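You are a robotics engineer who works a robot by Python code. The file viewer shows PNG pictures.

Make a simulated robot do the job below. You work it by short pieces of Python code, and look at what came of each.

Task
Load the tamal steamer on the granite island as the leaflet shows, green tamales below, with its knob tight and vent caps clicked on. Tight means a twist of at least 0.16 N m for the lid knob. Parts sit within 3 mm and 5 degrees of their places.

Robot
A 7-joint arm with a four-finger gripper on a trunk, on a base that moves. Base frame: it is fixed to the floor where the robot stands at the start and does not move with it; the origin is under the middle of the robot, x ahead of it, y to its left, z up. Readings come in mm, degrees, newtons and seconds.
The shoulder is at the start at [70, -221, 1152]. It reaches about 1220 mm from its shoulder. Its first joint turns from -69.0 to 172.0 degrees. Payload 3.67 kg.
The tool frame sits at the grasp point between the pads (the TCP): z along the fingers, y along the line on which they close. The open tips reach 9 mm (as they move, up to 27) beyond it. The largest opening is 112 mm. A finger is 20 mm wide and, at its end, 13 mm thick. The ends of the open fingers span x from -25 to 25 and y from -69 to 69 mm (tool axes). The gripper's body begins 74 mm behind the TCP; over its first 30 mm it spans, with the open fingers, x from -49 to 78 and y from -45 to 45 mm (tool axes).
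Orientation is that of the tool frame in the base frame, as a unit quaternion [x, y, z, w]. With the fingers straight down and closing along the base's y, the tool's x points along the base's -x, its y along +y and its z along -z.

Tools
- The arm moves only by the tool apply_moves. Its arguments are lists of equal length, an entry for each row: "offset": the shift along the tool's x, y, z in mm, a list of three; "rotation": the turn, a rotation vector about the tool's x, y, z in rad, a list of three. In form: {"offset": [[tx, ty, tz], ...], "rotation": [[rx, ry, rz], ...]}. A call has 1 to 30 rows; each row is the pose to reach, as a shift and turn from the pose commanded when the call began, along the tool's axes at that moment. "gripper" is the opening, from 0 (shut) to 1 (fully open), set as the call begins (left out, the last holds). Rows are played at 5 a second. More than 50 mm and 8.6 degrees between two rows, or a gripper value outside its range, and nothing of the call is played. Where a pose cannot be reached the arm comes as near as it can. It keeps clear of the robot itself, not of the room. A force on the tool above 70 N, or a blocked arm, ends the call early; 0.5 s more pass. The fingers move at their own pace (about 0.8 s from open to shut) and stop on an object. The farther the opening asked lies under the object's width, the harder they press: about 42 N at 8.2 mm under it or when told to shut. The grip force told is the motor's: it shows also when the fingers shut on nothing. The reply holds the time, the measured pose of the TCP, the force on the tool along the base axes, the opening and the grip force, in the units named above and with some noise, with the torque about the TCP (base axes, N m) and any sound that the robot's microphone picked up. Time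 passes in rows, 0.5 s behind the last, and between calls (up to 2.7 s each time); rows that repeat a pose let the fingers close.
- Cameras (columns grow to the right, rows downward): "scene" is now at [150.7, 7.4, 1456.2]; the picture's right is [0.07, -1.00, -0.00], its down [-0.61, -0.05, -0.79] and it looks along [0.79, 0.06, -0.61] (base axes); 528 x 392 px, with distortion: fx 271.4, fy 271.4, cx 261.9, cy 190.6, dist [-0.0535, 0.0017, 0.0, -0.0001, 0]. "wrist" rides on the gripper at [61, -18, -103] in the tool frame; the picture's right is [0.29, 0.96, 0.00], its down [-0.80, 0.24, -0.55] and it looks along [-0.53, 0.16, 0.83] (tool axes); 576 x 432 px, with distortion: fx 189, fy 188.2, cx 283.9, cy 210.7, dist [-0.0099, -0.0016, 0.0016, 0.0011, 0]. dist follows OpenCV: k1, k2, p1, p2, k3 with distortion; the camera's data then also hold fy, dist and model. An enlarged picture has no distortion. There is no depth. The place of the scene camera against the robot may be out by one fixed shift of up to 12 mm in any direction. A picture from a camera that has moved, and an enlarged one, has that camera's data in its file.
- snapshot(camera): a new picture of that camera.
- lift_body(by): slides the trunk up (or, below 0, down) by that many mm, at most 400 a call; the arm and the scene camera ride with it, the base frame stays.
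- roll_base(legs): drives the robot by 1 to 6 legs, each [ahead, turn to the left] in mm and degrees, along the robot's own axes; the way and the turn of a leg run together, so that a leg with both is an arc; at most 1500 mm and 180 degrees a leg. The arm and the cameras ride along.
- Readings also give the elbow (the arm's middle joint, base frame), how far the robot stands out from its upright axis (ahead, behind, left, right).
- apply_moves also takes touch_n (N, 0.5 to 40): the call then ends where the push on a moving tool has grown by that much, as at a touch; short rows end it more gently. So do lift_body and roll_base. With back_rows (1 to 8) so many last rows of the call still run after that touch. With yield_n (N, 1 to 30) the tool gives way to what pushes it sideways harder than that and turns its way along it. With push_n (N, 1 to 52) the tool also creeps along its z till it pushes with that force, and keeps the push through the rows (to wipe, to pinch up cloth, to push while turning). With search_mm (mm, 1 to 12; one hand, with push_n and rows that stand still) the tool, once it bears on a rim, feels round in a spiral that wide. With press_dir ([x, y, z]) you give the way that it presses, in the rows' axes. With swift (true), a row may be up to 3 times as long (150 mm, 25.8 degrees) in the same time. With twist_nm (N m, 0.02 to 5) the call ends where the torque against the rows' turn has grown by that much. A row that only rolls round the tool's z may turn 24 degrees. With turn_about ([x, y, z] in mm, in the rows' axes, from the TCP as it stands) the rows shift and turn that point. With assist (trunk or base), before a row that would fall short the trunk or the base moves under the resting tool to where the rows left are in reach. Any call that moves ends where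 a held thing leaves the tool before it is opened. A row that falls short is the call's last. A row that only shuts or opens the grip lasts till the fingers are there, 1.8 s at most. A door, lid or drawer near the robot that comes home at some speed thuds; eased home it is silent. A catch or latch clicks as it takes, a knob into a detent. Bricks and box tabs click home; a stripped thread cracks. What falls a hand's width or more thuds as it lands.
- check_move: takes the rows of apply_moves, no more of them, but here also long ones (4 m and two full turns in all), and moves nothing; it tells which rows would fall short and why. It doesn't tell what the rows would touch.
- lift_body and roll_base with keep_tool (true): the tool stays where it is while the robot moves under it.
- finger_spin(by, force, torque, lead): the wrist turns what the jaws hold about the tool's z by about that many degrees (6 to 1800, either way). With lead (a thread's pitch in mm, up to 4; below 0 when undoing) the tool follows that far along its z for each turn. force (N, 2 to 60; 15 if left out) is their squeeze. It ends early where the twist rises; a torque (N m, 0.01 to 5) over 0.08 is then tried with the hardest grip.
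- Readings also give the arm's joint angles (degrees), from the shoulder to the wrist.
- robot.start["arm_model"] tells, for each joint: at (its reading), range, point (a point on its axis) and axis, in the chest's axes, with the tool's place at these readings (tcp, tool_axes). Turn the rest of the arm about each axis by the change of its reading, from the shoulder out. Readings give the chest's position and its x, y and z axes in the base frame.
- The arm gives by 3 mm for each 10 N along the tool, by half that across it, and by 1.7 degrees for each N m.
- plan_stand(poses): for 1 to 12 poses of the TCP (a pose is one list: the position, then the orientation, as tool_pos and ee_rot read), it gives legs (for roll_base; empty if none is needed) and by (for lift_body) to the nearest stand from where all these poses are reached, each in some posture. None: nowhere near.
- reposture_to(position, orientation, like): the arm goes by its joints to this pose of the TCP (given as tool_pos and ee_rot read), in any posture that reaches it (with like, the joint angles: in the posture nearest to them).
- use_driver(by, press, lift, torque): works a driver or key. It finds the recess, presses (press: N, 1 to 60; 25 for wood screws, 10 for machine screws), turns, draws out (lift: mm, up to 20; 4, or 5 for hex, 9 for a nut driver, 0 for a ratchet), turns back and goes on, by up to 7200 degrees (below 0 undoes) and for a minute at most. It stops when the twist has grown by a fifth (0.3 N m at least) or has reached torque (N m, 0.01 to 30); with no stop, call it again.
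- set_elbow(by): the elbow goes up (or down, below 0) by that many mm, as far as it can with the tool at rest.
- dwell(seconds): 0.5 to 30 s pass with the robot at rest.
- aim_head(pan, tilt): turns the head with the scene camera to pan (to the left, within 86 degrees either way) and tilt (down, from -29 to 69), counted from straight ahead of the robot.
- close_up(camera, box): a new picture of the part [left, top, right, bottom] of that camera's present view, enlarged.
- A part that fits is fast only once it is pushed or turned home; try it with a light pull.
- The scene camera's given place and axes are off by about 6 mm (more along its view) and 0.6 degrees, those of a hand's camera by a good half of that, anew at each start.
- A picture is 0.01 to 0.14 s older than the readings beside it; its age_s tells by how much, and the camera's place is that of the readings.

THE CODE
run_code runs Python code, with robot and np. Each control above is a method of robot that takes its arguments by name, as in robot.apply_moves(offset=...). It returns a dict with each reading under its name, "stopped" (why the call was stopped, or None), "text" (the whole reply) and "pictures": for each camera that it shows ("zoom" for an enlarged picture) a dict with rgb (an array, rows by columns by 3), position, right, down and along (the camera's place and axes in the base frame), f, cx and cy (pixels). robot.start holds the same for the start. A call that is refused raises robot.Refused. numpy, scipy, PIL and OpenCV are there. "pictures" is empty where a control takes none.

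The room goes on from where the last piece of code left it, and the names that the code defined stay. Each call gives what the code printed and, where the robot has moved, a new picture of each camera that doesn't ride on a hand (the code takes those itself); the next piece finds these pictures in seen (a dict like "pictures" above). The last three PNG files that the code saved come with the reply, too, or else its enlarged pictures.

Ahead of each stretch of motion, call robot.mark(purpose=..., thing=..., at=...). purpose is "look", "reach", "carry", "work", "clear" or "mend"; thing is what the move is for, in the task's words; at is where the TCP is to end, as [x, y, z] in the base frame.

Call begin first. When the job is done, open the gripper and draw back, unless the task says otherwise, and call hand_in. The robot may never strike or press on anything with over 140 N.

Request:
begin()

```text
The code runs in /workdir/runs/start0.
time_s: 0.0
tool_pos: [510.1, 169.1, 1216.5]
ee_rot: [0.0, 1.0, 0.0, 0.0]
force: [0.0, -0.4, -0.3]
torque: [-0.03, -0.03, 0.05]
width: 111.9
grasp_force: 0.0
joint angles: [167.7, -6.6, 43.1, 106.9, -4.2, -59.7, 45.5]
elbow: [206.4, -136.9, 1649.3]
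trunk travel left (down, up): [-600.0, 240.0]
robot x, y, heading: [4.1, 1.3, -0.1]
stands out: [578.0, 280.0, 300.0, 300.0]
chest position: [0.5, 0.2, 1150.6]
chest axes: [[1.0, 0.0, -0.0001], [0.0, 1.0, 0.0001], [0.0001, -0.0001, 1.0]]
head pan, tilt: [4.3, 37.4]
at 0 s; pictures: scene
```

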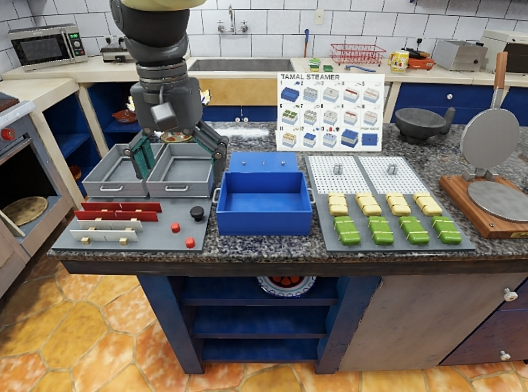

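```python
from PIL import Image
import json
def sv(p,name,scale=1):
    im=Image.fromarray(np.asarray(p['rgb']).astype('uint8'))
    if scale!=1: im=im.resize((int(im.width*scale),int(im.height*scale)),Image.LANCZOS)
    im.save(name)
print(robot.start.keys())
print(robot.start['arm_model'])
r=robot.close_up(camera='scene',box=[272,66,388,156])
print(r['text'])
p=r['pictures']['zoom']; print(p['rgb'].shape,{k:v for k,v in p.items() if k!='rgb'})
sv(p,'a.png',2)
```

```text
dict_keys(['stopped', 'text', 'time_s', 'tool_pos', 'ee_rot', 'force', 'torque', 'width', 'grasp_force', 'joint angles', 'elbow', 'trunk travel left (down, up)', 'robot x, y, heading', 'stands out', 'chest position', 'chest axes', 'head pan, tilt', 'pictures', 'arm_model'])
{'at': [167.7, -6.58, 43.12, 106.93, -4.24, -59.69, 45.54], 'range': [[-66.0, 170.0], [-23.0, 147.0], [-147.0, 147.0], [2.0, 144.0], [-164.0, 164.0], [-115.0, 115.0], [-172.0, 172.0]], 'point': [[69.9, -136.1, 0.1], [69.9, -221.4, 0.1], [102.9, -203.5, 151.5], [205.3, -136.9, 496.3], [313.0, -31.0, 450.3], [510.4, 170.1, 285.6], [510.4, 170.1, 230.6]], 'axis': [[0.0, -1.0, 0.0001], [0.9771, 0.0, -0.2129], [0.2115, 0.1147, 0.9706], [-0.6857, 0.7251, 0.0637], [0.6047, 0.6161, -0.5047], [0.7138, -0.7004, 0.0001], [0.0001, -0.0001, -1.0]], 'slides': [False, False, False, False, False, False, False], 'tcp': [510.4, 170.1, 64.1], 'tool_axes': [[-1.0, 0.0001, -0.0001], [0.0001, 1.0, -0.0001], [0.0001, -0.0001, -1.0]]}
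4.22 times; it has an f, cx and cy of its own
(393, 528, 3) {'position': array([ 150.7,    7.4, 1456.2]), 'right': array([ 7.440e-02, -9.972e-01, -1.000e-04]), 'down': array([-0.6062, -0.0451, -0.794 ]), 'along': array([ 0.7918,  0.0591, -0.6079]), 'f': 1145.8, 'cx': -30.1, 'cy': 538.7, 'age_s': 0.079}
at 0 s; pictures: a.png
```

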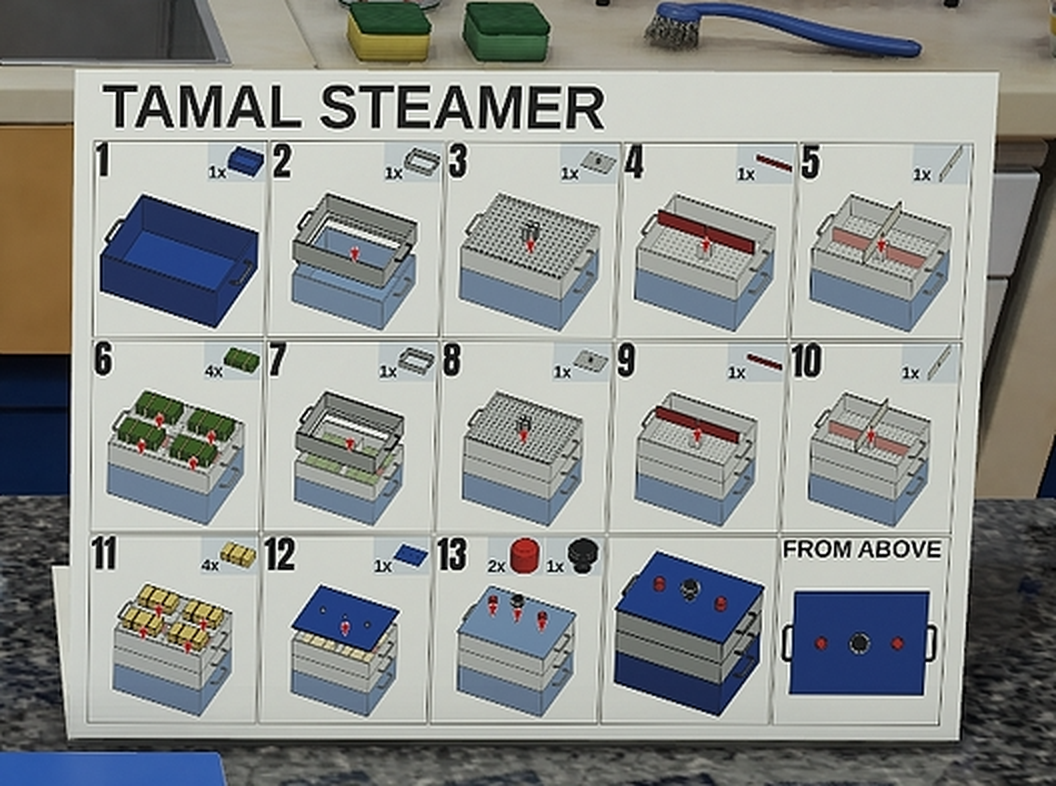

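```python
def zoom(box,name,cam='scene',scale=2):
    r=robot.close_up(camera=cam,box=box)
    p=r['pictures']['zoom']
    if name: sv(p,name,scale)
    return p
zoom([278,80,344,129],'a.png',2.5)
zoom([318,80,384,129],'b.png',2.5)
zoom([278,104,344,153],'c.png',2.5)
```

```text
Traceback (most recent call last):
  File "code2", line 6, in <module>
    zoom([278,80,344,129],'a.png',2.5)
    ~~~~^^^^^^^^^^^^^^^^^^^^^^^^^^^^^^
  File "code2", line 2, in zoom
    r=robot.close_up(camera=cam,box=box)
Refused: no such camera
at 0 s; pictures: none, as the robot has not moved
```

```python
zoom([50,135,220,261],'a.png',2.5)
zoom([195,140,335,244],'b.png',2.5)
zoom([300,140,480,273],'c.png',2.5)
```

```text
Traceback (most recent call last):
  File "code3", line 1, in <module>
    zoom([50,135,220,261],'a.png',2.5)
    ~~~~^^^^^^^^^^^^^^^^^^^^^^^^^^^^^^
  File "code2", line 2, in zoom
    r=robot.close_up(camera=cam,box=box)
Refused: no such camera
at 0 s; pictures: none, as the robot has not moved
```

```python
def zoom(box,name,scale=2,cam='scene'):
    r=robot.close_up(camera=cam,box=box)
    p=r['pictures']['zoom']
    if name: sv(p,name,scale)
    return p
zoom([278,80,344,129],'a.png',2.5)
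zoom([318,80,384,129],'b.png',2.5)
zoom([278,104,344,153],'c.png',2.5)
```

```text
at 0 s; pictures: a.png, b.png, c.png
```

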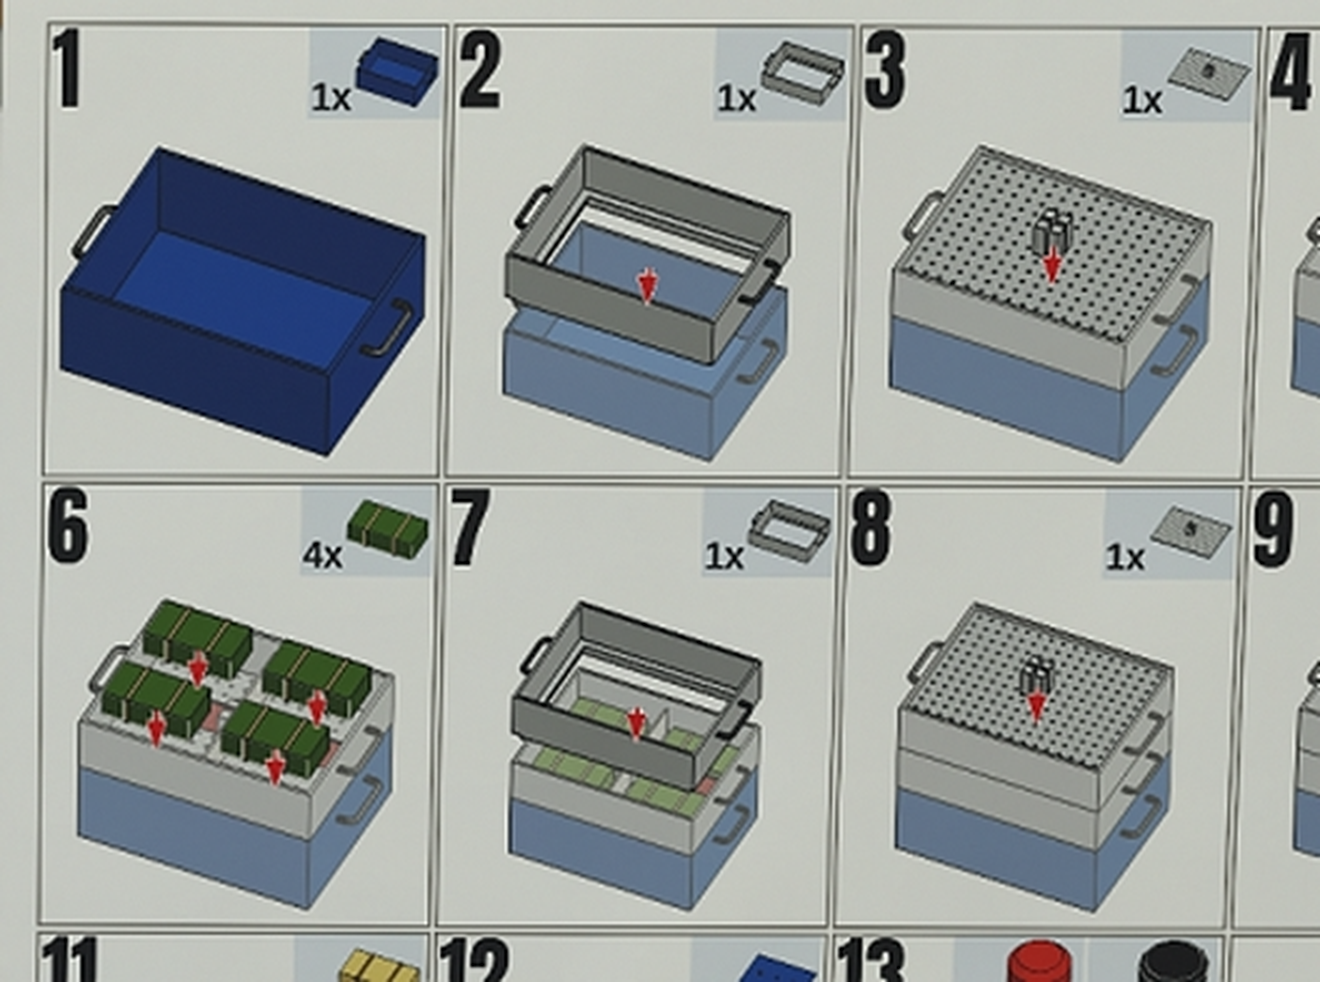

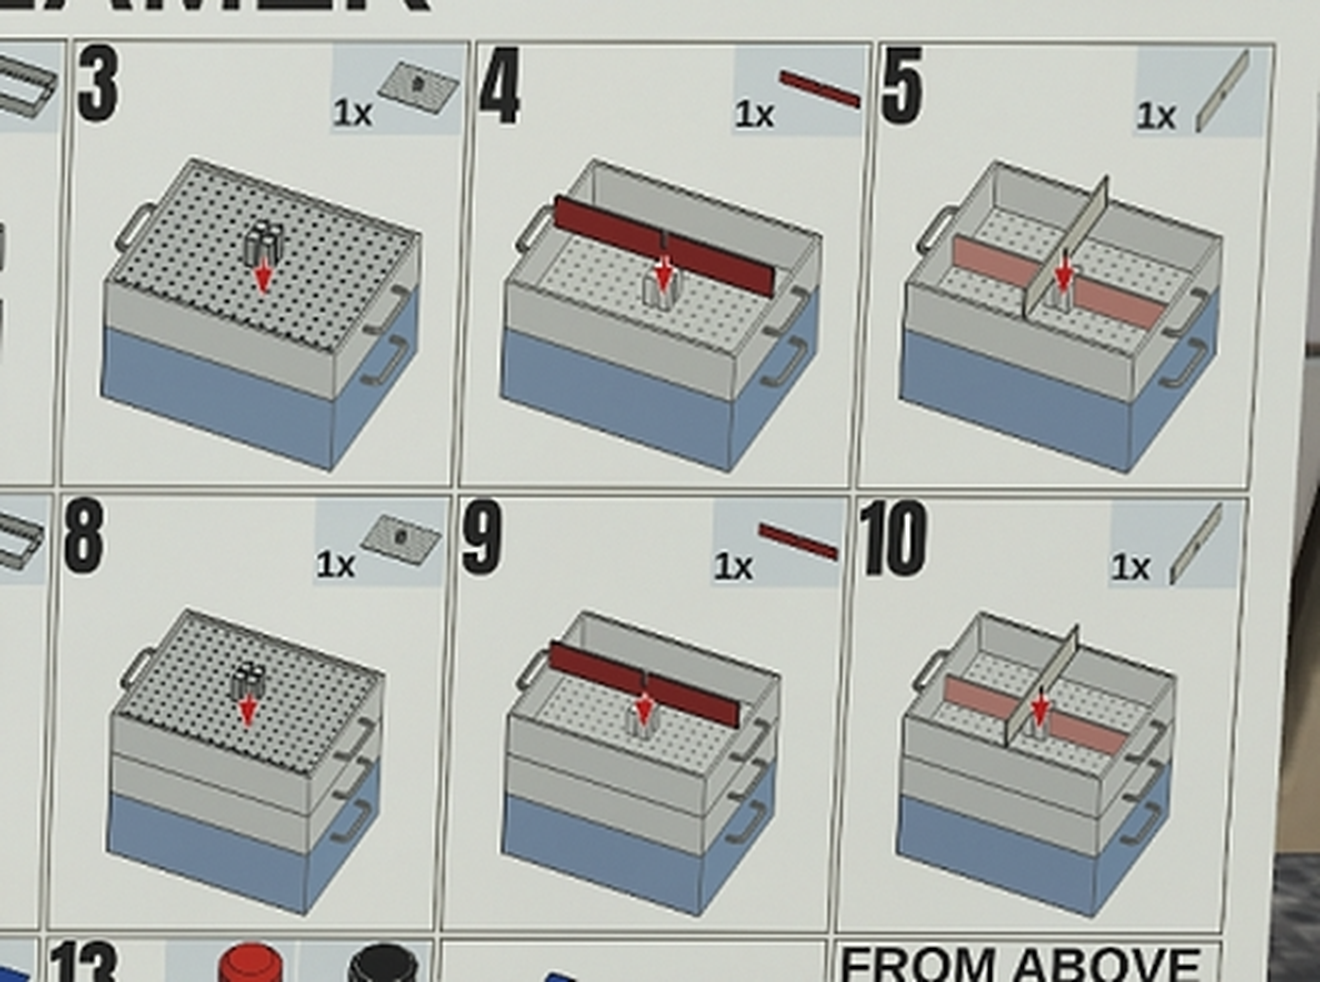

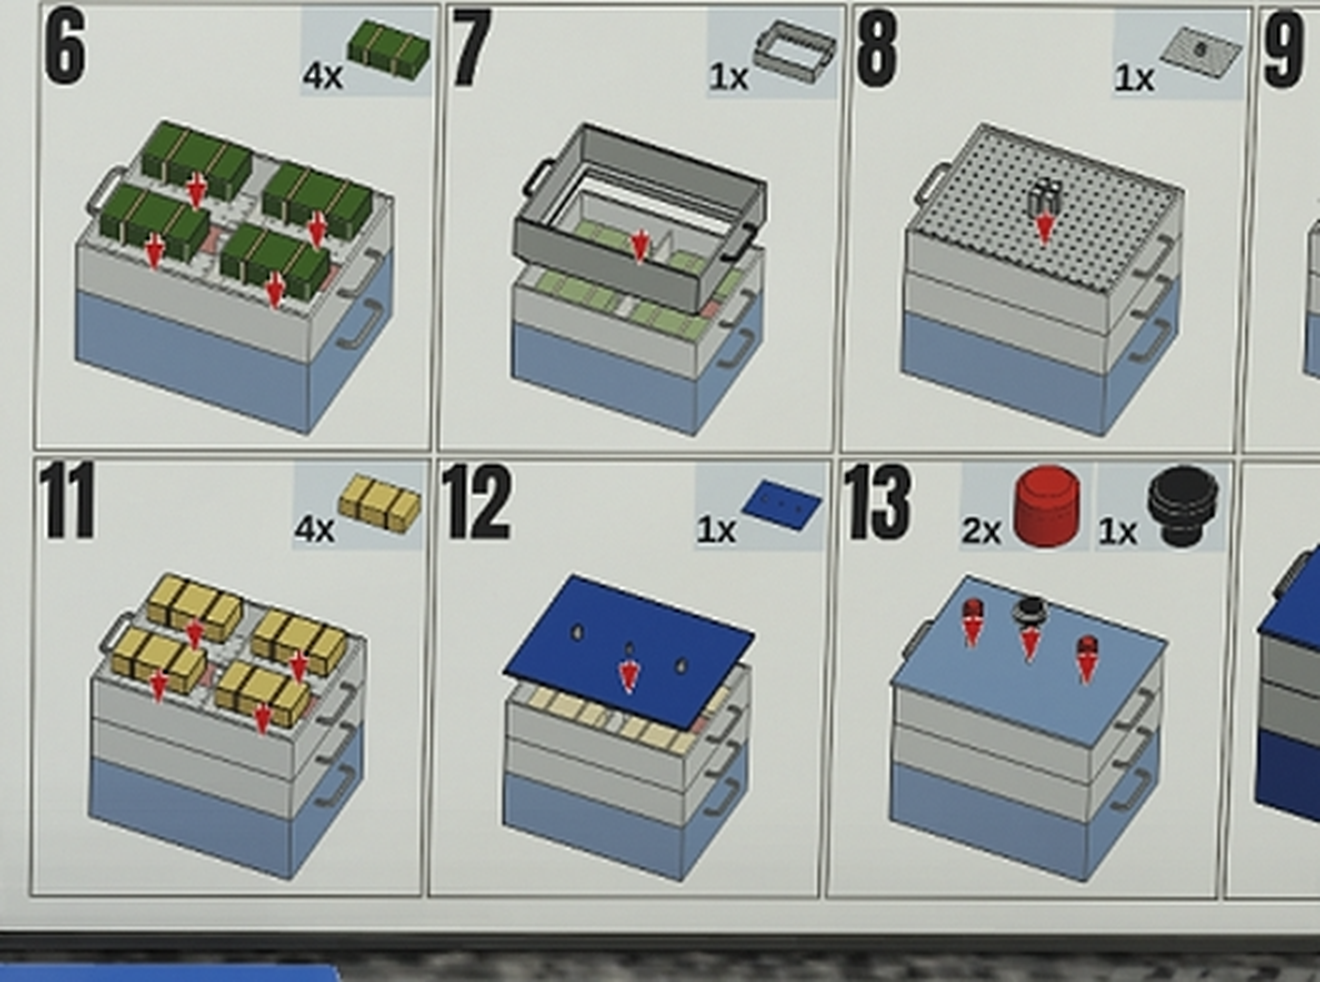

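```python
zoom([50,135,220,261],'a.png',2.5)
zoom([195,140,335,244],'b.png',2.5)
zoom([300,140,480,273],'c.png',2.5)
```

```text
at 0 s; pictures: a.png, b.png, c.png
```

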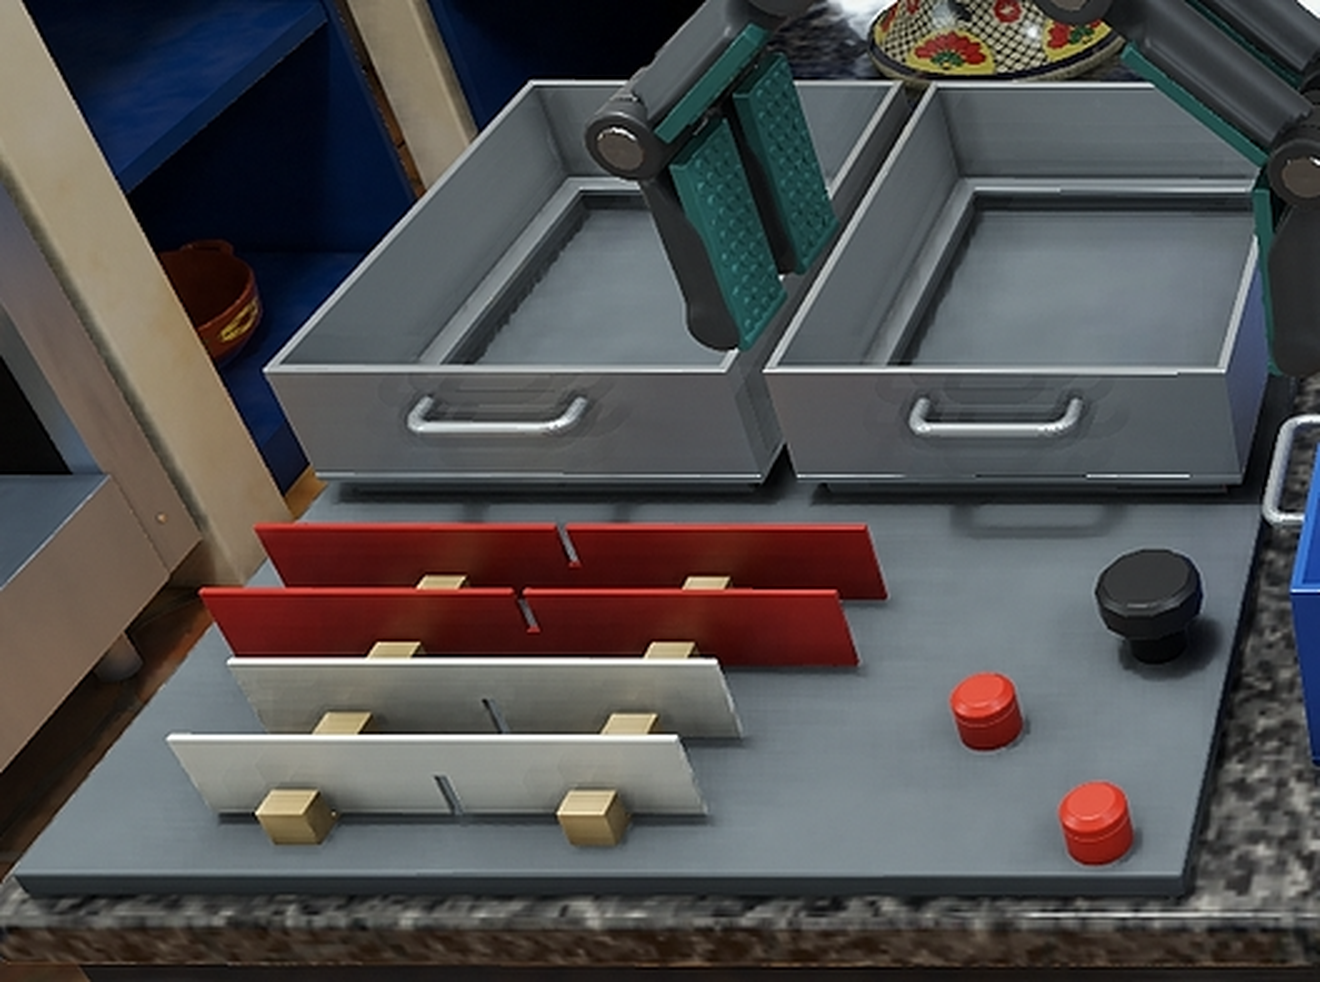

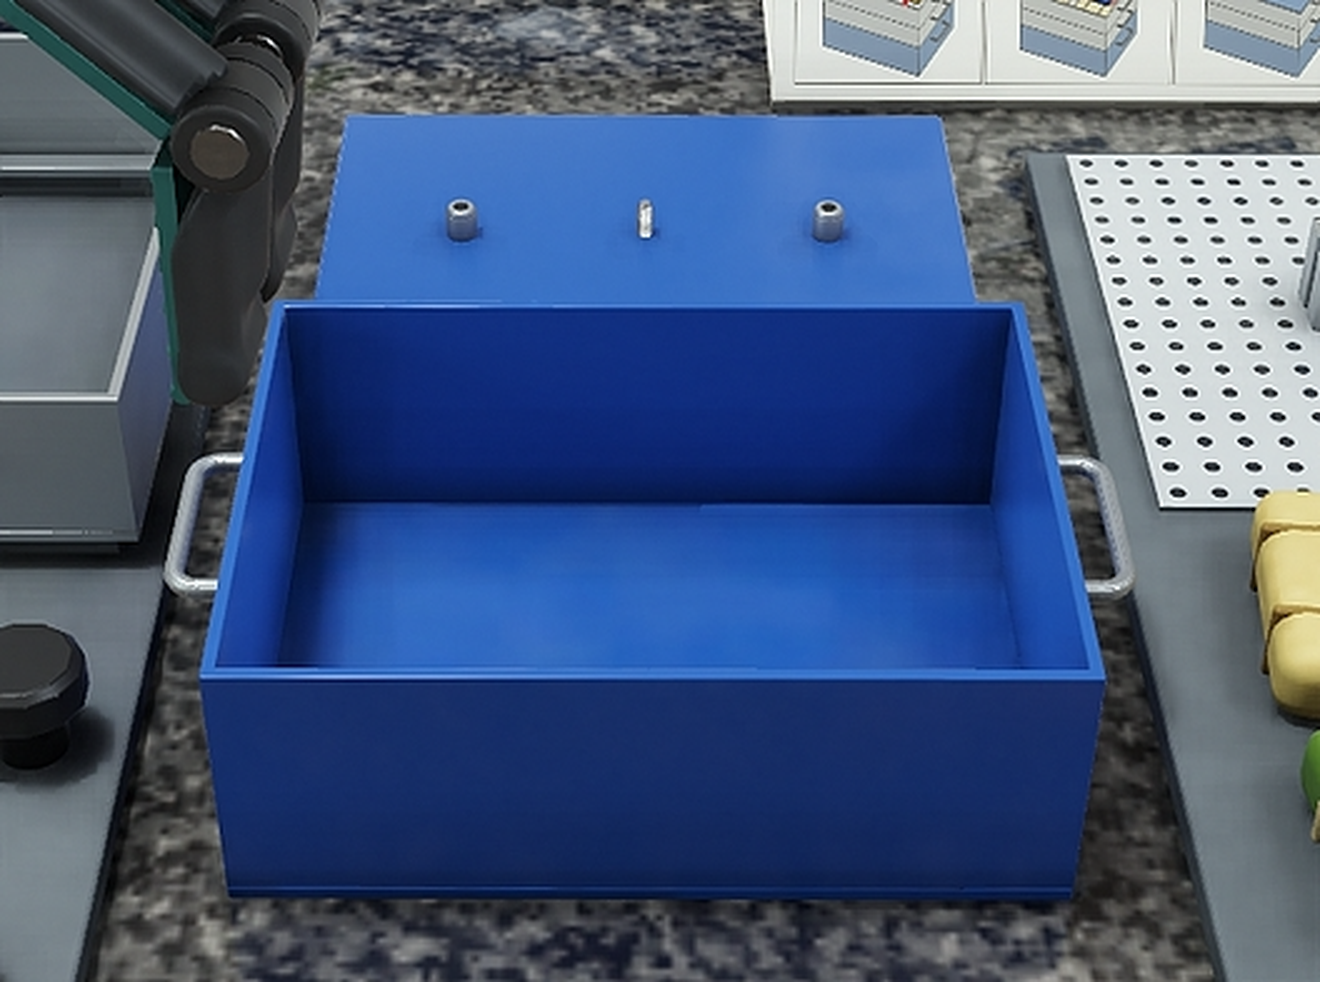

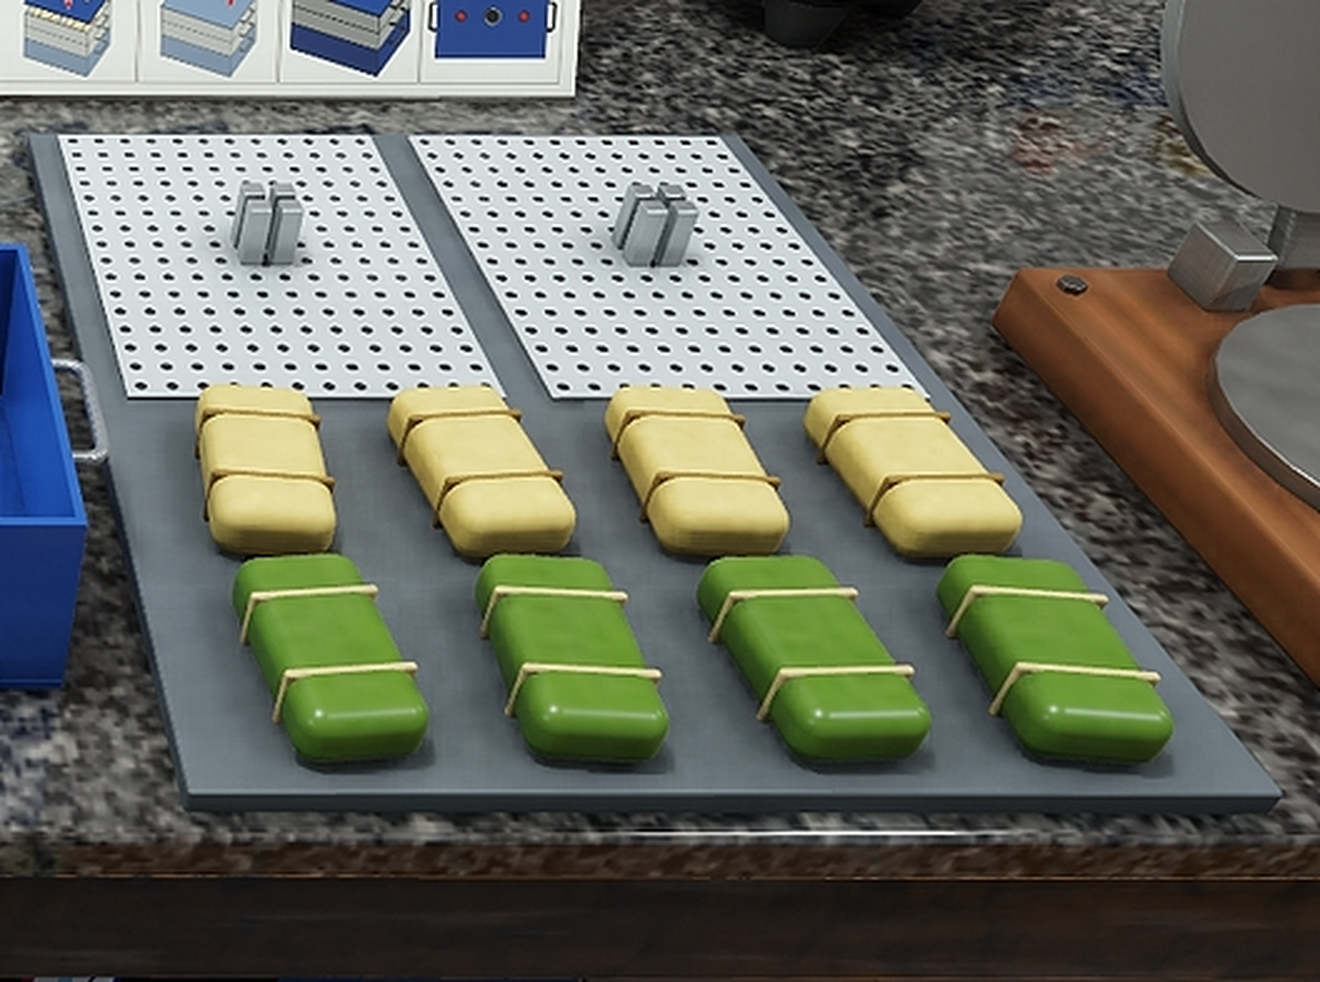

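```python
r=robot.snapshot(camera='wrist'); pw0=r['pictures']['wrist']; sv(pw0,'a.png',2.2)
print({k:v for k,v in pw0.items() if k!='rgb'})
r=robot.snapshot(camera='scene'); ps0=r['pictures']['scene']; sv(ps0,'b.png',2.5)
print({k:v for k,v in ps0.items() if k!='rgb'})
zoom([320,104,386,153],'c.png',2)
print(r['text'])
```

```text
{'position': array([ 449.7,  152.2, 1319.6]), 'right': array([-0.2882,  0.9576, -0.001 ]), 'down': array([0.7969, 0.2404, 0.5542]), 'along': array([ 0.531 ,  0.159 , -0.8324]), 'f': 189.0, 'cx': 283.9, 'cy': 210.7, 'fy': 188.2, 'dist': array([-0.0099, -0.0016,  0.0016,  0.0011,  0.    ]), 'model': 'radial', 'age_s': 0.093}
{'position': array([ 150.7,    7.4, 1456.2]), 'right': array([ 7.440e-02, -9.972e-01, -1.000e-04]), 'down': array([-0.6062, -0.0451, -0.794 ]), 'along': array([ 0.7918,  0.0591, -0.6079]), 'f': 271.4, 'cx': 261.9, 'cy': 190.6, 'fy': 271.4, 'dist': array([-0.0535,  0.0017,  0.    , -0.0001,  0.    ]), 'model': 'radial', 'age_s': 0.079}
taken
at 0 s; pictures: a.png, b.png, c.png
```

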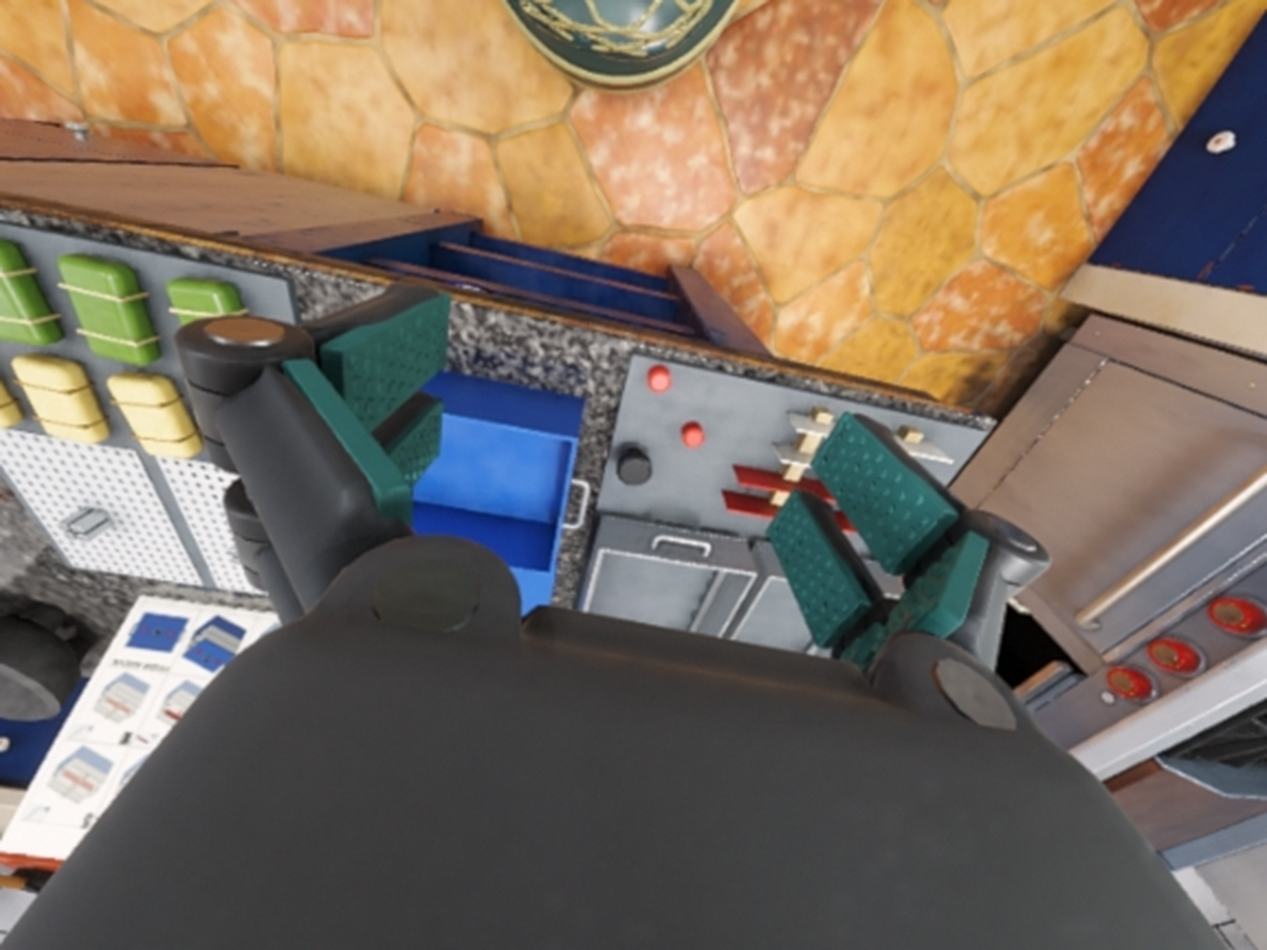

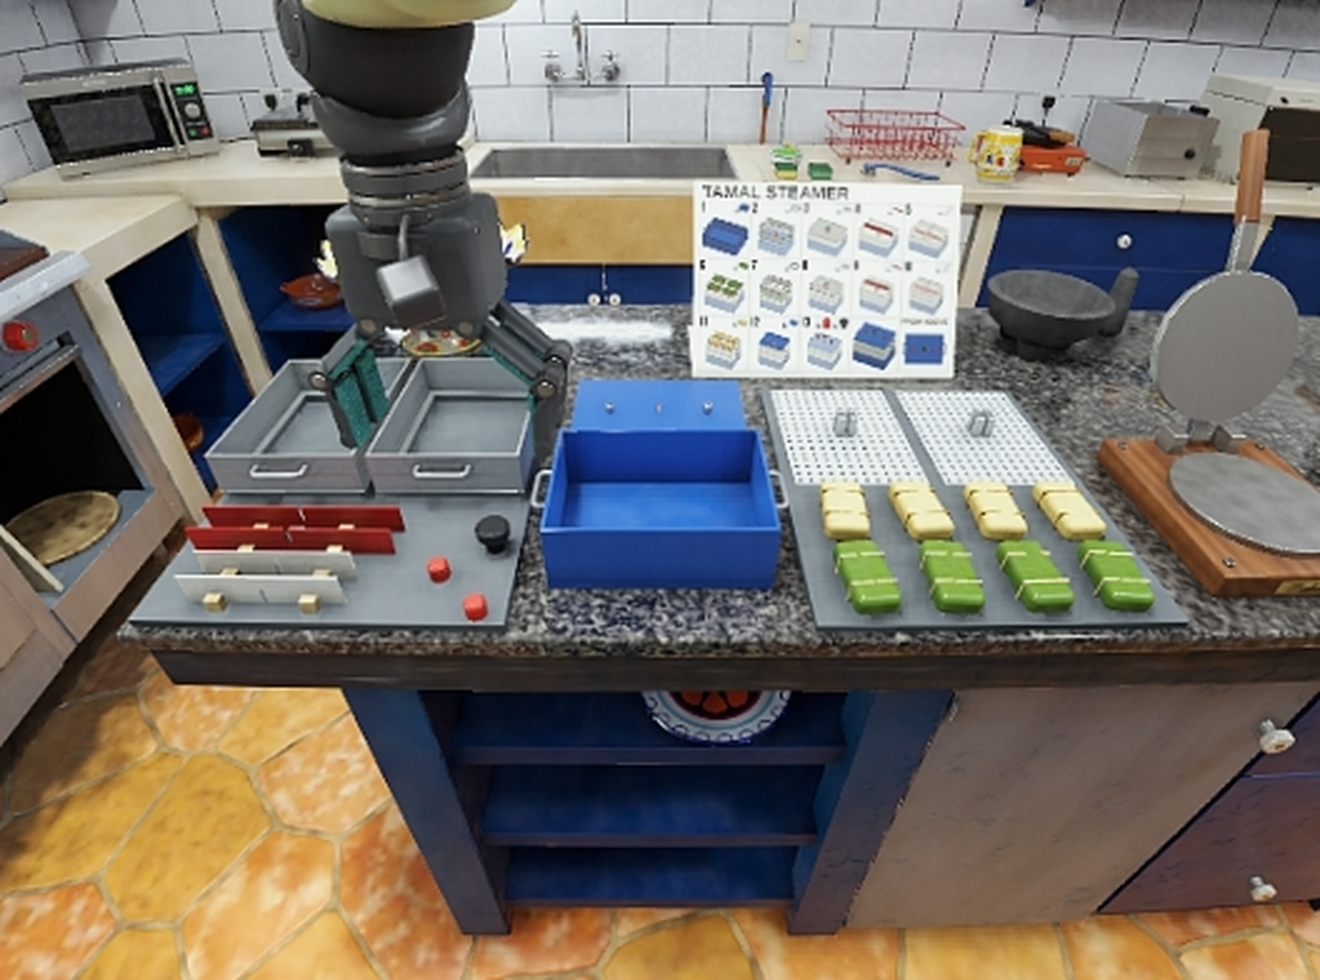

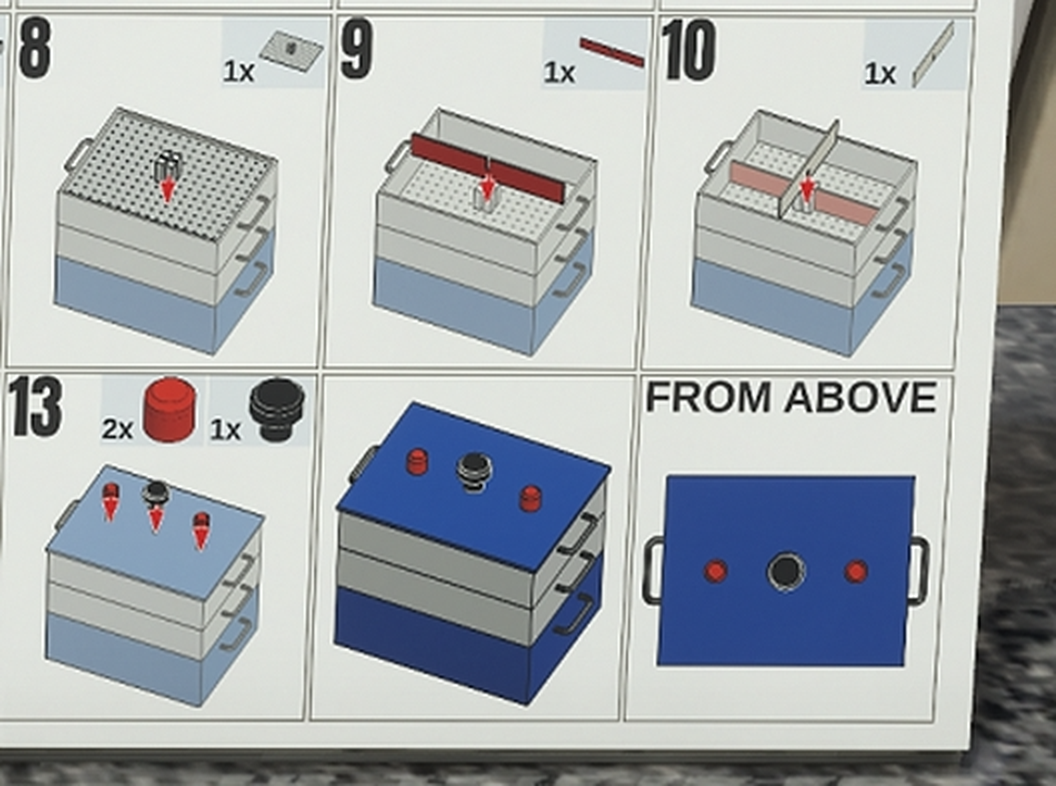

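```python
import cv2
from PIL import ImageDraw
from scipy.spatial.transform import Rotation as Rot
from scipy.optimize import least_squares
np.set_printoptions(precision=2,suppress=True,linewidth=160)
def camR(p):
    R=np.array([p['right'],p['down'],p['along']],float).T
    U,S,Vt=np.linalg.svd(R); return U@Vt
def ray(p,u,v):
    fx=p['f']; fy=p.get('fy',fx)
    if 'dist' in p and p['dist'] is not None:
        K=np.array([[fx,0,p['cx']],[0,fy,p['cy']],[0,0,1]])
        x,y=cv2.undistortPoints(np.array([[[u,v]]],float),K,np.array(p['dist'],float))[0,0]
    else: x=(u-p['cx'])/fx; y=(v-p['cy'])/fy
    d=camR(p)@np.array([x,y,1.]); return np.array(p['position'],float),d/np.linalg.norm(d)
def proj(p,X):
    X=np.atleast_2d(np.array(X,float)); c=(X-np.array(p['position']))@camR(p)
    x=c[:,0]/c[:,2]; y=c[:,1]/c[:,2]
    if 'dist' in p and p['dist'] is not None:
        k1,k2,p1,p2,k3=p['dist']; r2=x*x+y*y; g=1+k1*r2+k2*r2*r2+k3*r2**3
        x,y=x*g+2*p1*x*y+p2*(r2+2*x*x), y*g+p1*(r2+2*y*y)+2*p2*x*y
    return np.stack([p['f']*x+p['cx'],p.get('fy',p['f'])*y+p['cy']],1)
def onz(p,u,v,z):
    o,d=ray(p,u,v); return o+d*(z-o[2])/d[2]
def tri(*obs):
    A=np.zeros((3,3));b=np.zeros(3);rs=[]
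    for p,u,v in obs:
        o,d=ray(p,u,v); M=np.eye(3)-np.outer(d,d); A+=M;b+=M@o; rs.append((o,M))
    X=np.linalg.solve(A,b); return X,[round(float(np.linalg.norm(M@(X-o))),2) for o,M in rs]
def S(u,v,s): return ((u+0.5)/s-0.5,(v+0.5)/s-0.5)
Z={}
Z['w1']=zoom([240,140,400,260],'a.png',2,'wrist')
Z['s1']=zoom([160,180,248,246],'b.png',2)
print({k:v for k,v in Z['w1'].items() if k!='rgb'},Z['w1']['rgb'].shape)
```

```text
{'position': array([ 449.7,  152.2, 1319.6]), 'right': array([-0.29,  0.96, -0.  ]), 'down': array([0.8 , 0.24, 0.55]), 'along': array([ 0.53,  0.16, -0.83]), 'f': 677.7, 'cx': 158.0, 'cy': 257.0, 'age_s': 0.093} (435, 576, 3)
at 0 s; pictures: a.png, b.png
```

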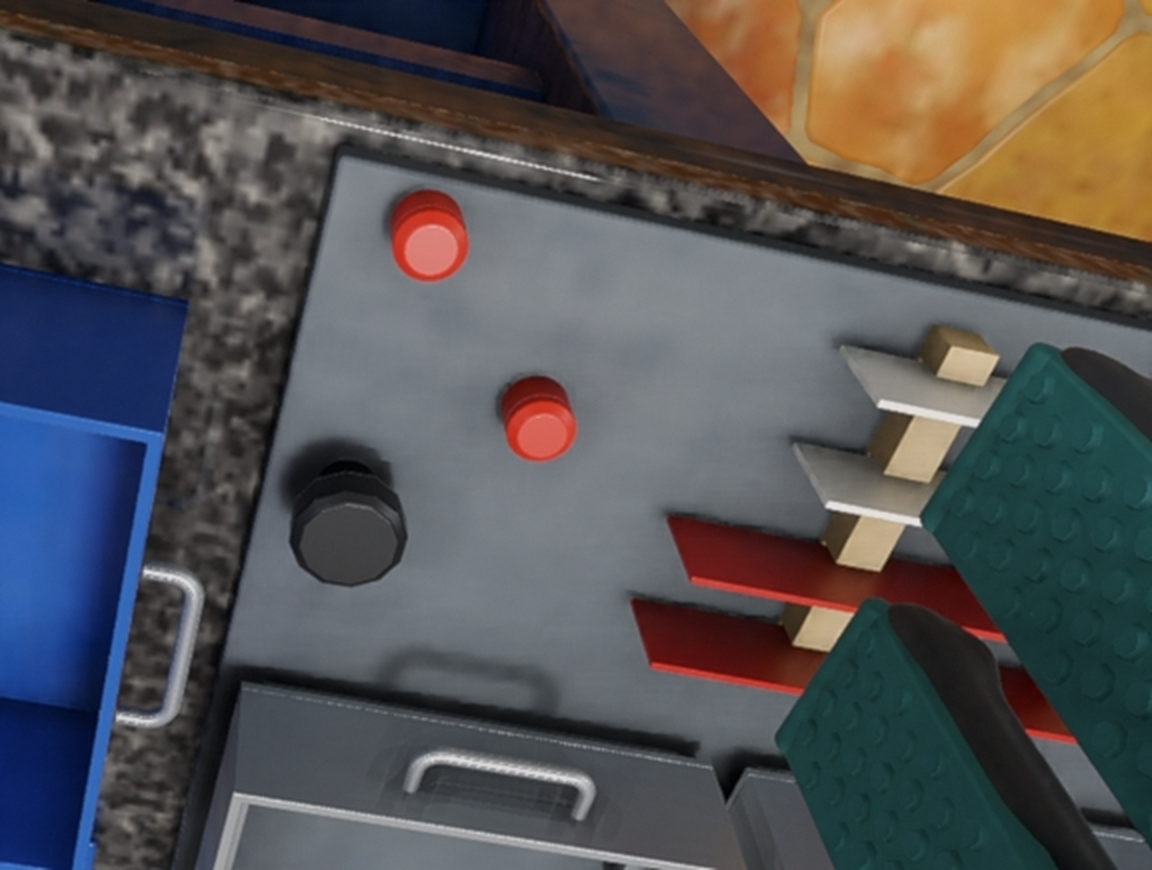

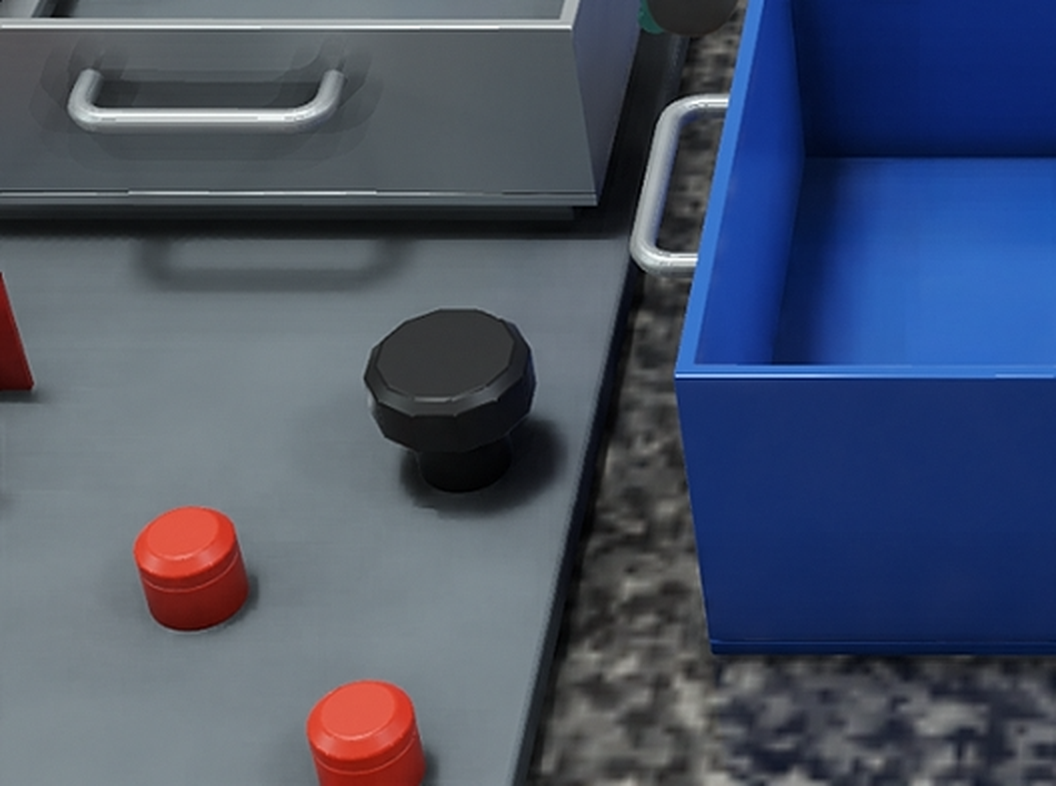

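```python
w=Z['w1'];s=Z['s1']
pts={'cap near':((430,249),(364,708)),'cap far':((541,432),(187,532)),'knob':((348,546),(449,354)),
'pot top NL':((164,433),(676,374)),'pot bot NL':((188,301),(712,654)),'tier top NR':((233,793),(574,27)),'tier bot NR':((243,683),(597,205)),'red1 bot':((632,600),(33,389))}
for k,(a,b) in pts.items():
    print(k,*tri((w,*S(*a,2)),(s,*S(*b,2))))
```

```text
cap near [585.68 221.12 959.7 ] [4.88, 4.88]
cap far [629.13 271.86 964.57] [4.6, 4.6]
knob [684.59 228.19 968.47] [4.64, 4.64]
pot top NL [ 639.27  161.69 1006.27] [4.64, 4.64]
pot bot NL [638.72 161.73 922.97] [4.16, 4.16]
tier top NR [774.98 216.46 995.33] [4.38, 4.38]
tier bot NR [772.63 216.7  941.42] [4.27, 4.27]
red1 bot [689.27 332.2  948.75] [4.37, 4.37]
at 0 s; pictures: none, as the robot has not moved
```

```python
def P(u,v,z): return onz(ps0,*S(u,v,2.5),z)
zt=925
for k,(u,v,z) in {'potNL':(541,533,zt+83),'potNR':(780,533,zt+83),'potFL':(561,429,zt+83),'potFR':(759,429,zt+83),
 'tierA NR':(522,458,zt+70),'tierA NL':(367,458,zt+70),'tierA FL':(419,358,zt+70),'tierB NL':(206,456,zt+70),'tierB FL':(288,360,zt+70),'tierB FR':(410,358,zt+70),
 'lidFL':(580,381,zt+10),'lidFR':(739,381,zt+10),'stud':(660,411,zt+10),'post1':(846,432,zt+12),'post2':(978,432,zt+12),
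 'g1':(866,570,zt+35),'g4':(1118,570,zt+35),'y1':(845,505,zt+35),'y4':(1070,505,zt+35),'white near':(259,576,zt+45),'red far':(298,507,zt+45),
 'edgeL':(118,640,zt),'edgeR':(1200,645,zt),'leafL':(692,378,zt),'leafR':(954,378,zt),'press':(1100,445,zt+40),'press2':(1225,575,zt+40)}.items():
    print(k,P(u,v,z))
print(tri((ps0,*S(846,415,2.5)),(ps0,*S(846,415,2.5))) if 0 else '')
for i in range(5):
    r=robot.snapshot(camera='wrist'); print({k:v for k,v in r.items() if k not in('pictures',)})
    
```

```text
potNL [ 636.24  156.52 1008.  ]
potNR [ 653.66  -77.8  1008.  ]
potFL [ 821.04  171.12 1008.  ]
potFR [ 838.69  -65.78 1008.  ]
tierA NR [776.65 209.92 995.  ]
tierA NL [763.35 392.53 995.  ]
tierA FL [1012.67  419.64  995.  ]
tierB NL [753.22 591.54 995.  ]
tierB FL [995.39 615.07 995.  ]
tierB FR [1011.86  433.06  995.  ]
lidFL [1066.29  193.42  935.  ]
lidFR [1084.69  -53.06  935.  ]
stud [987.57  63.33 935.  ]
post1 [ 949.44 -197.7   937.  ]
post2 [ 964.24 -384.05  937.  ]
g1 [ 656.92 -171.41  960.  ]
g4 [ 673.95 -438.03  960.  ]
y1 [ 760.95 -164.94  960.  ]
y4 [ 779.84 -429.84  960.  ]
white near [591.16 440.81 970.  ]
red far [698.76 453.85 970.  ]
edgeL [532.53 580.49 925.  ]
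edgeR [ 606.94 -506.68  925.  ]
leafL [1106.56   20.38  925.  ]
leafR [1141.43 -402.23  925.  ]
press [ 902.43 -517.29  965.  ]
press2 [ 667.91 -546.98  965.  ]

{'stopped': None, 'text': 'taken', 'taken': ''}
{'stopped': None, 'text': 'taken', 'taken': ''}
{'stopped': None, 'text': 'taken', 'taken': ''}
{'stopped': None, 'text': 'taken', 'taken': ''}
{'stopped': None, 'text': 'taken', 'taken': ''}
at 0 s; pictures: none, as the robot has not moved
```

```python
def Rd(yaw):
    # fingers down, closing line turned by yaw (deg, ccw from above) from base y
    return Rot.from_euler('z',yaw,degrees=True)*Rot.from_quat([0,1,0,0])
def pose(p,yaw): return list(map(float,p))+list(map(float,Rd(yaw).as_quat()))
poses=[pose((885,415,985),4),pose((885,415,1120),4),pose((950,-198,965),4),pose((964,-384,965),4),pose((964,-384,1120),4),pose((988,63,965),4),pose((590,440,975),94),pose((700,454,975),94),pose((657,-171,965),4),pose((674,-438,965),4),pose((737,46,1200),94),pose((826,52,1060),94)]
r=robot.plan_stand(poses=poses); print(r)
print(robot.start['text'])
```

```text
{'stopped': None, 'text': 'legs: [[0.0, 45.0], [212.1, 0.0], [0.0, -30.0]]\nby: 0.0', 'legs': [[0.0, 45.0], [212.1, 0.0], [0.0, -30.0]], 'by': 0.0, 'pictures': {}}
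time_s: 0.0
tool_pos: [510.1, 169.1, 1216.5]
ee_rot: [0.0, 1.0, 0.0, 0.0]
force: [0.0, -0.4, -0.3]
torque: [-0.03, -0.03, 0.05]
width: 111.9
grasp_force: 0.0
joint angles: [167.7, -6.6, 43.1, 106.9, -4.2, -59.7, 45.5]
elbow: [206.4, -136.9, 1649.3]
trunk travel left (down, up): [-600.0, 240.0]
robot x, y, heading: [4.1, 1.3, -0.1]
stands out: [578.0, 280.0, 300.0, 300.0]
chest position: [0.5, 0.2, 1150.6]
chest axes: [[1.0, 0.0, -0.0001], [0.0, 1.0, 0.0001], [0.0001, -0.0001, 1.0]]
head pan, tilt: [4.3, 37.4]
at 0 s; pictures: scene
```

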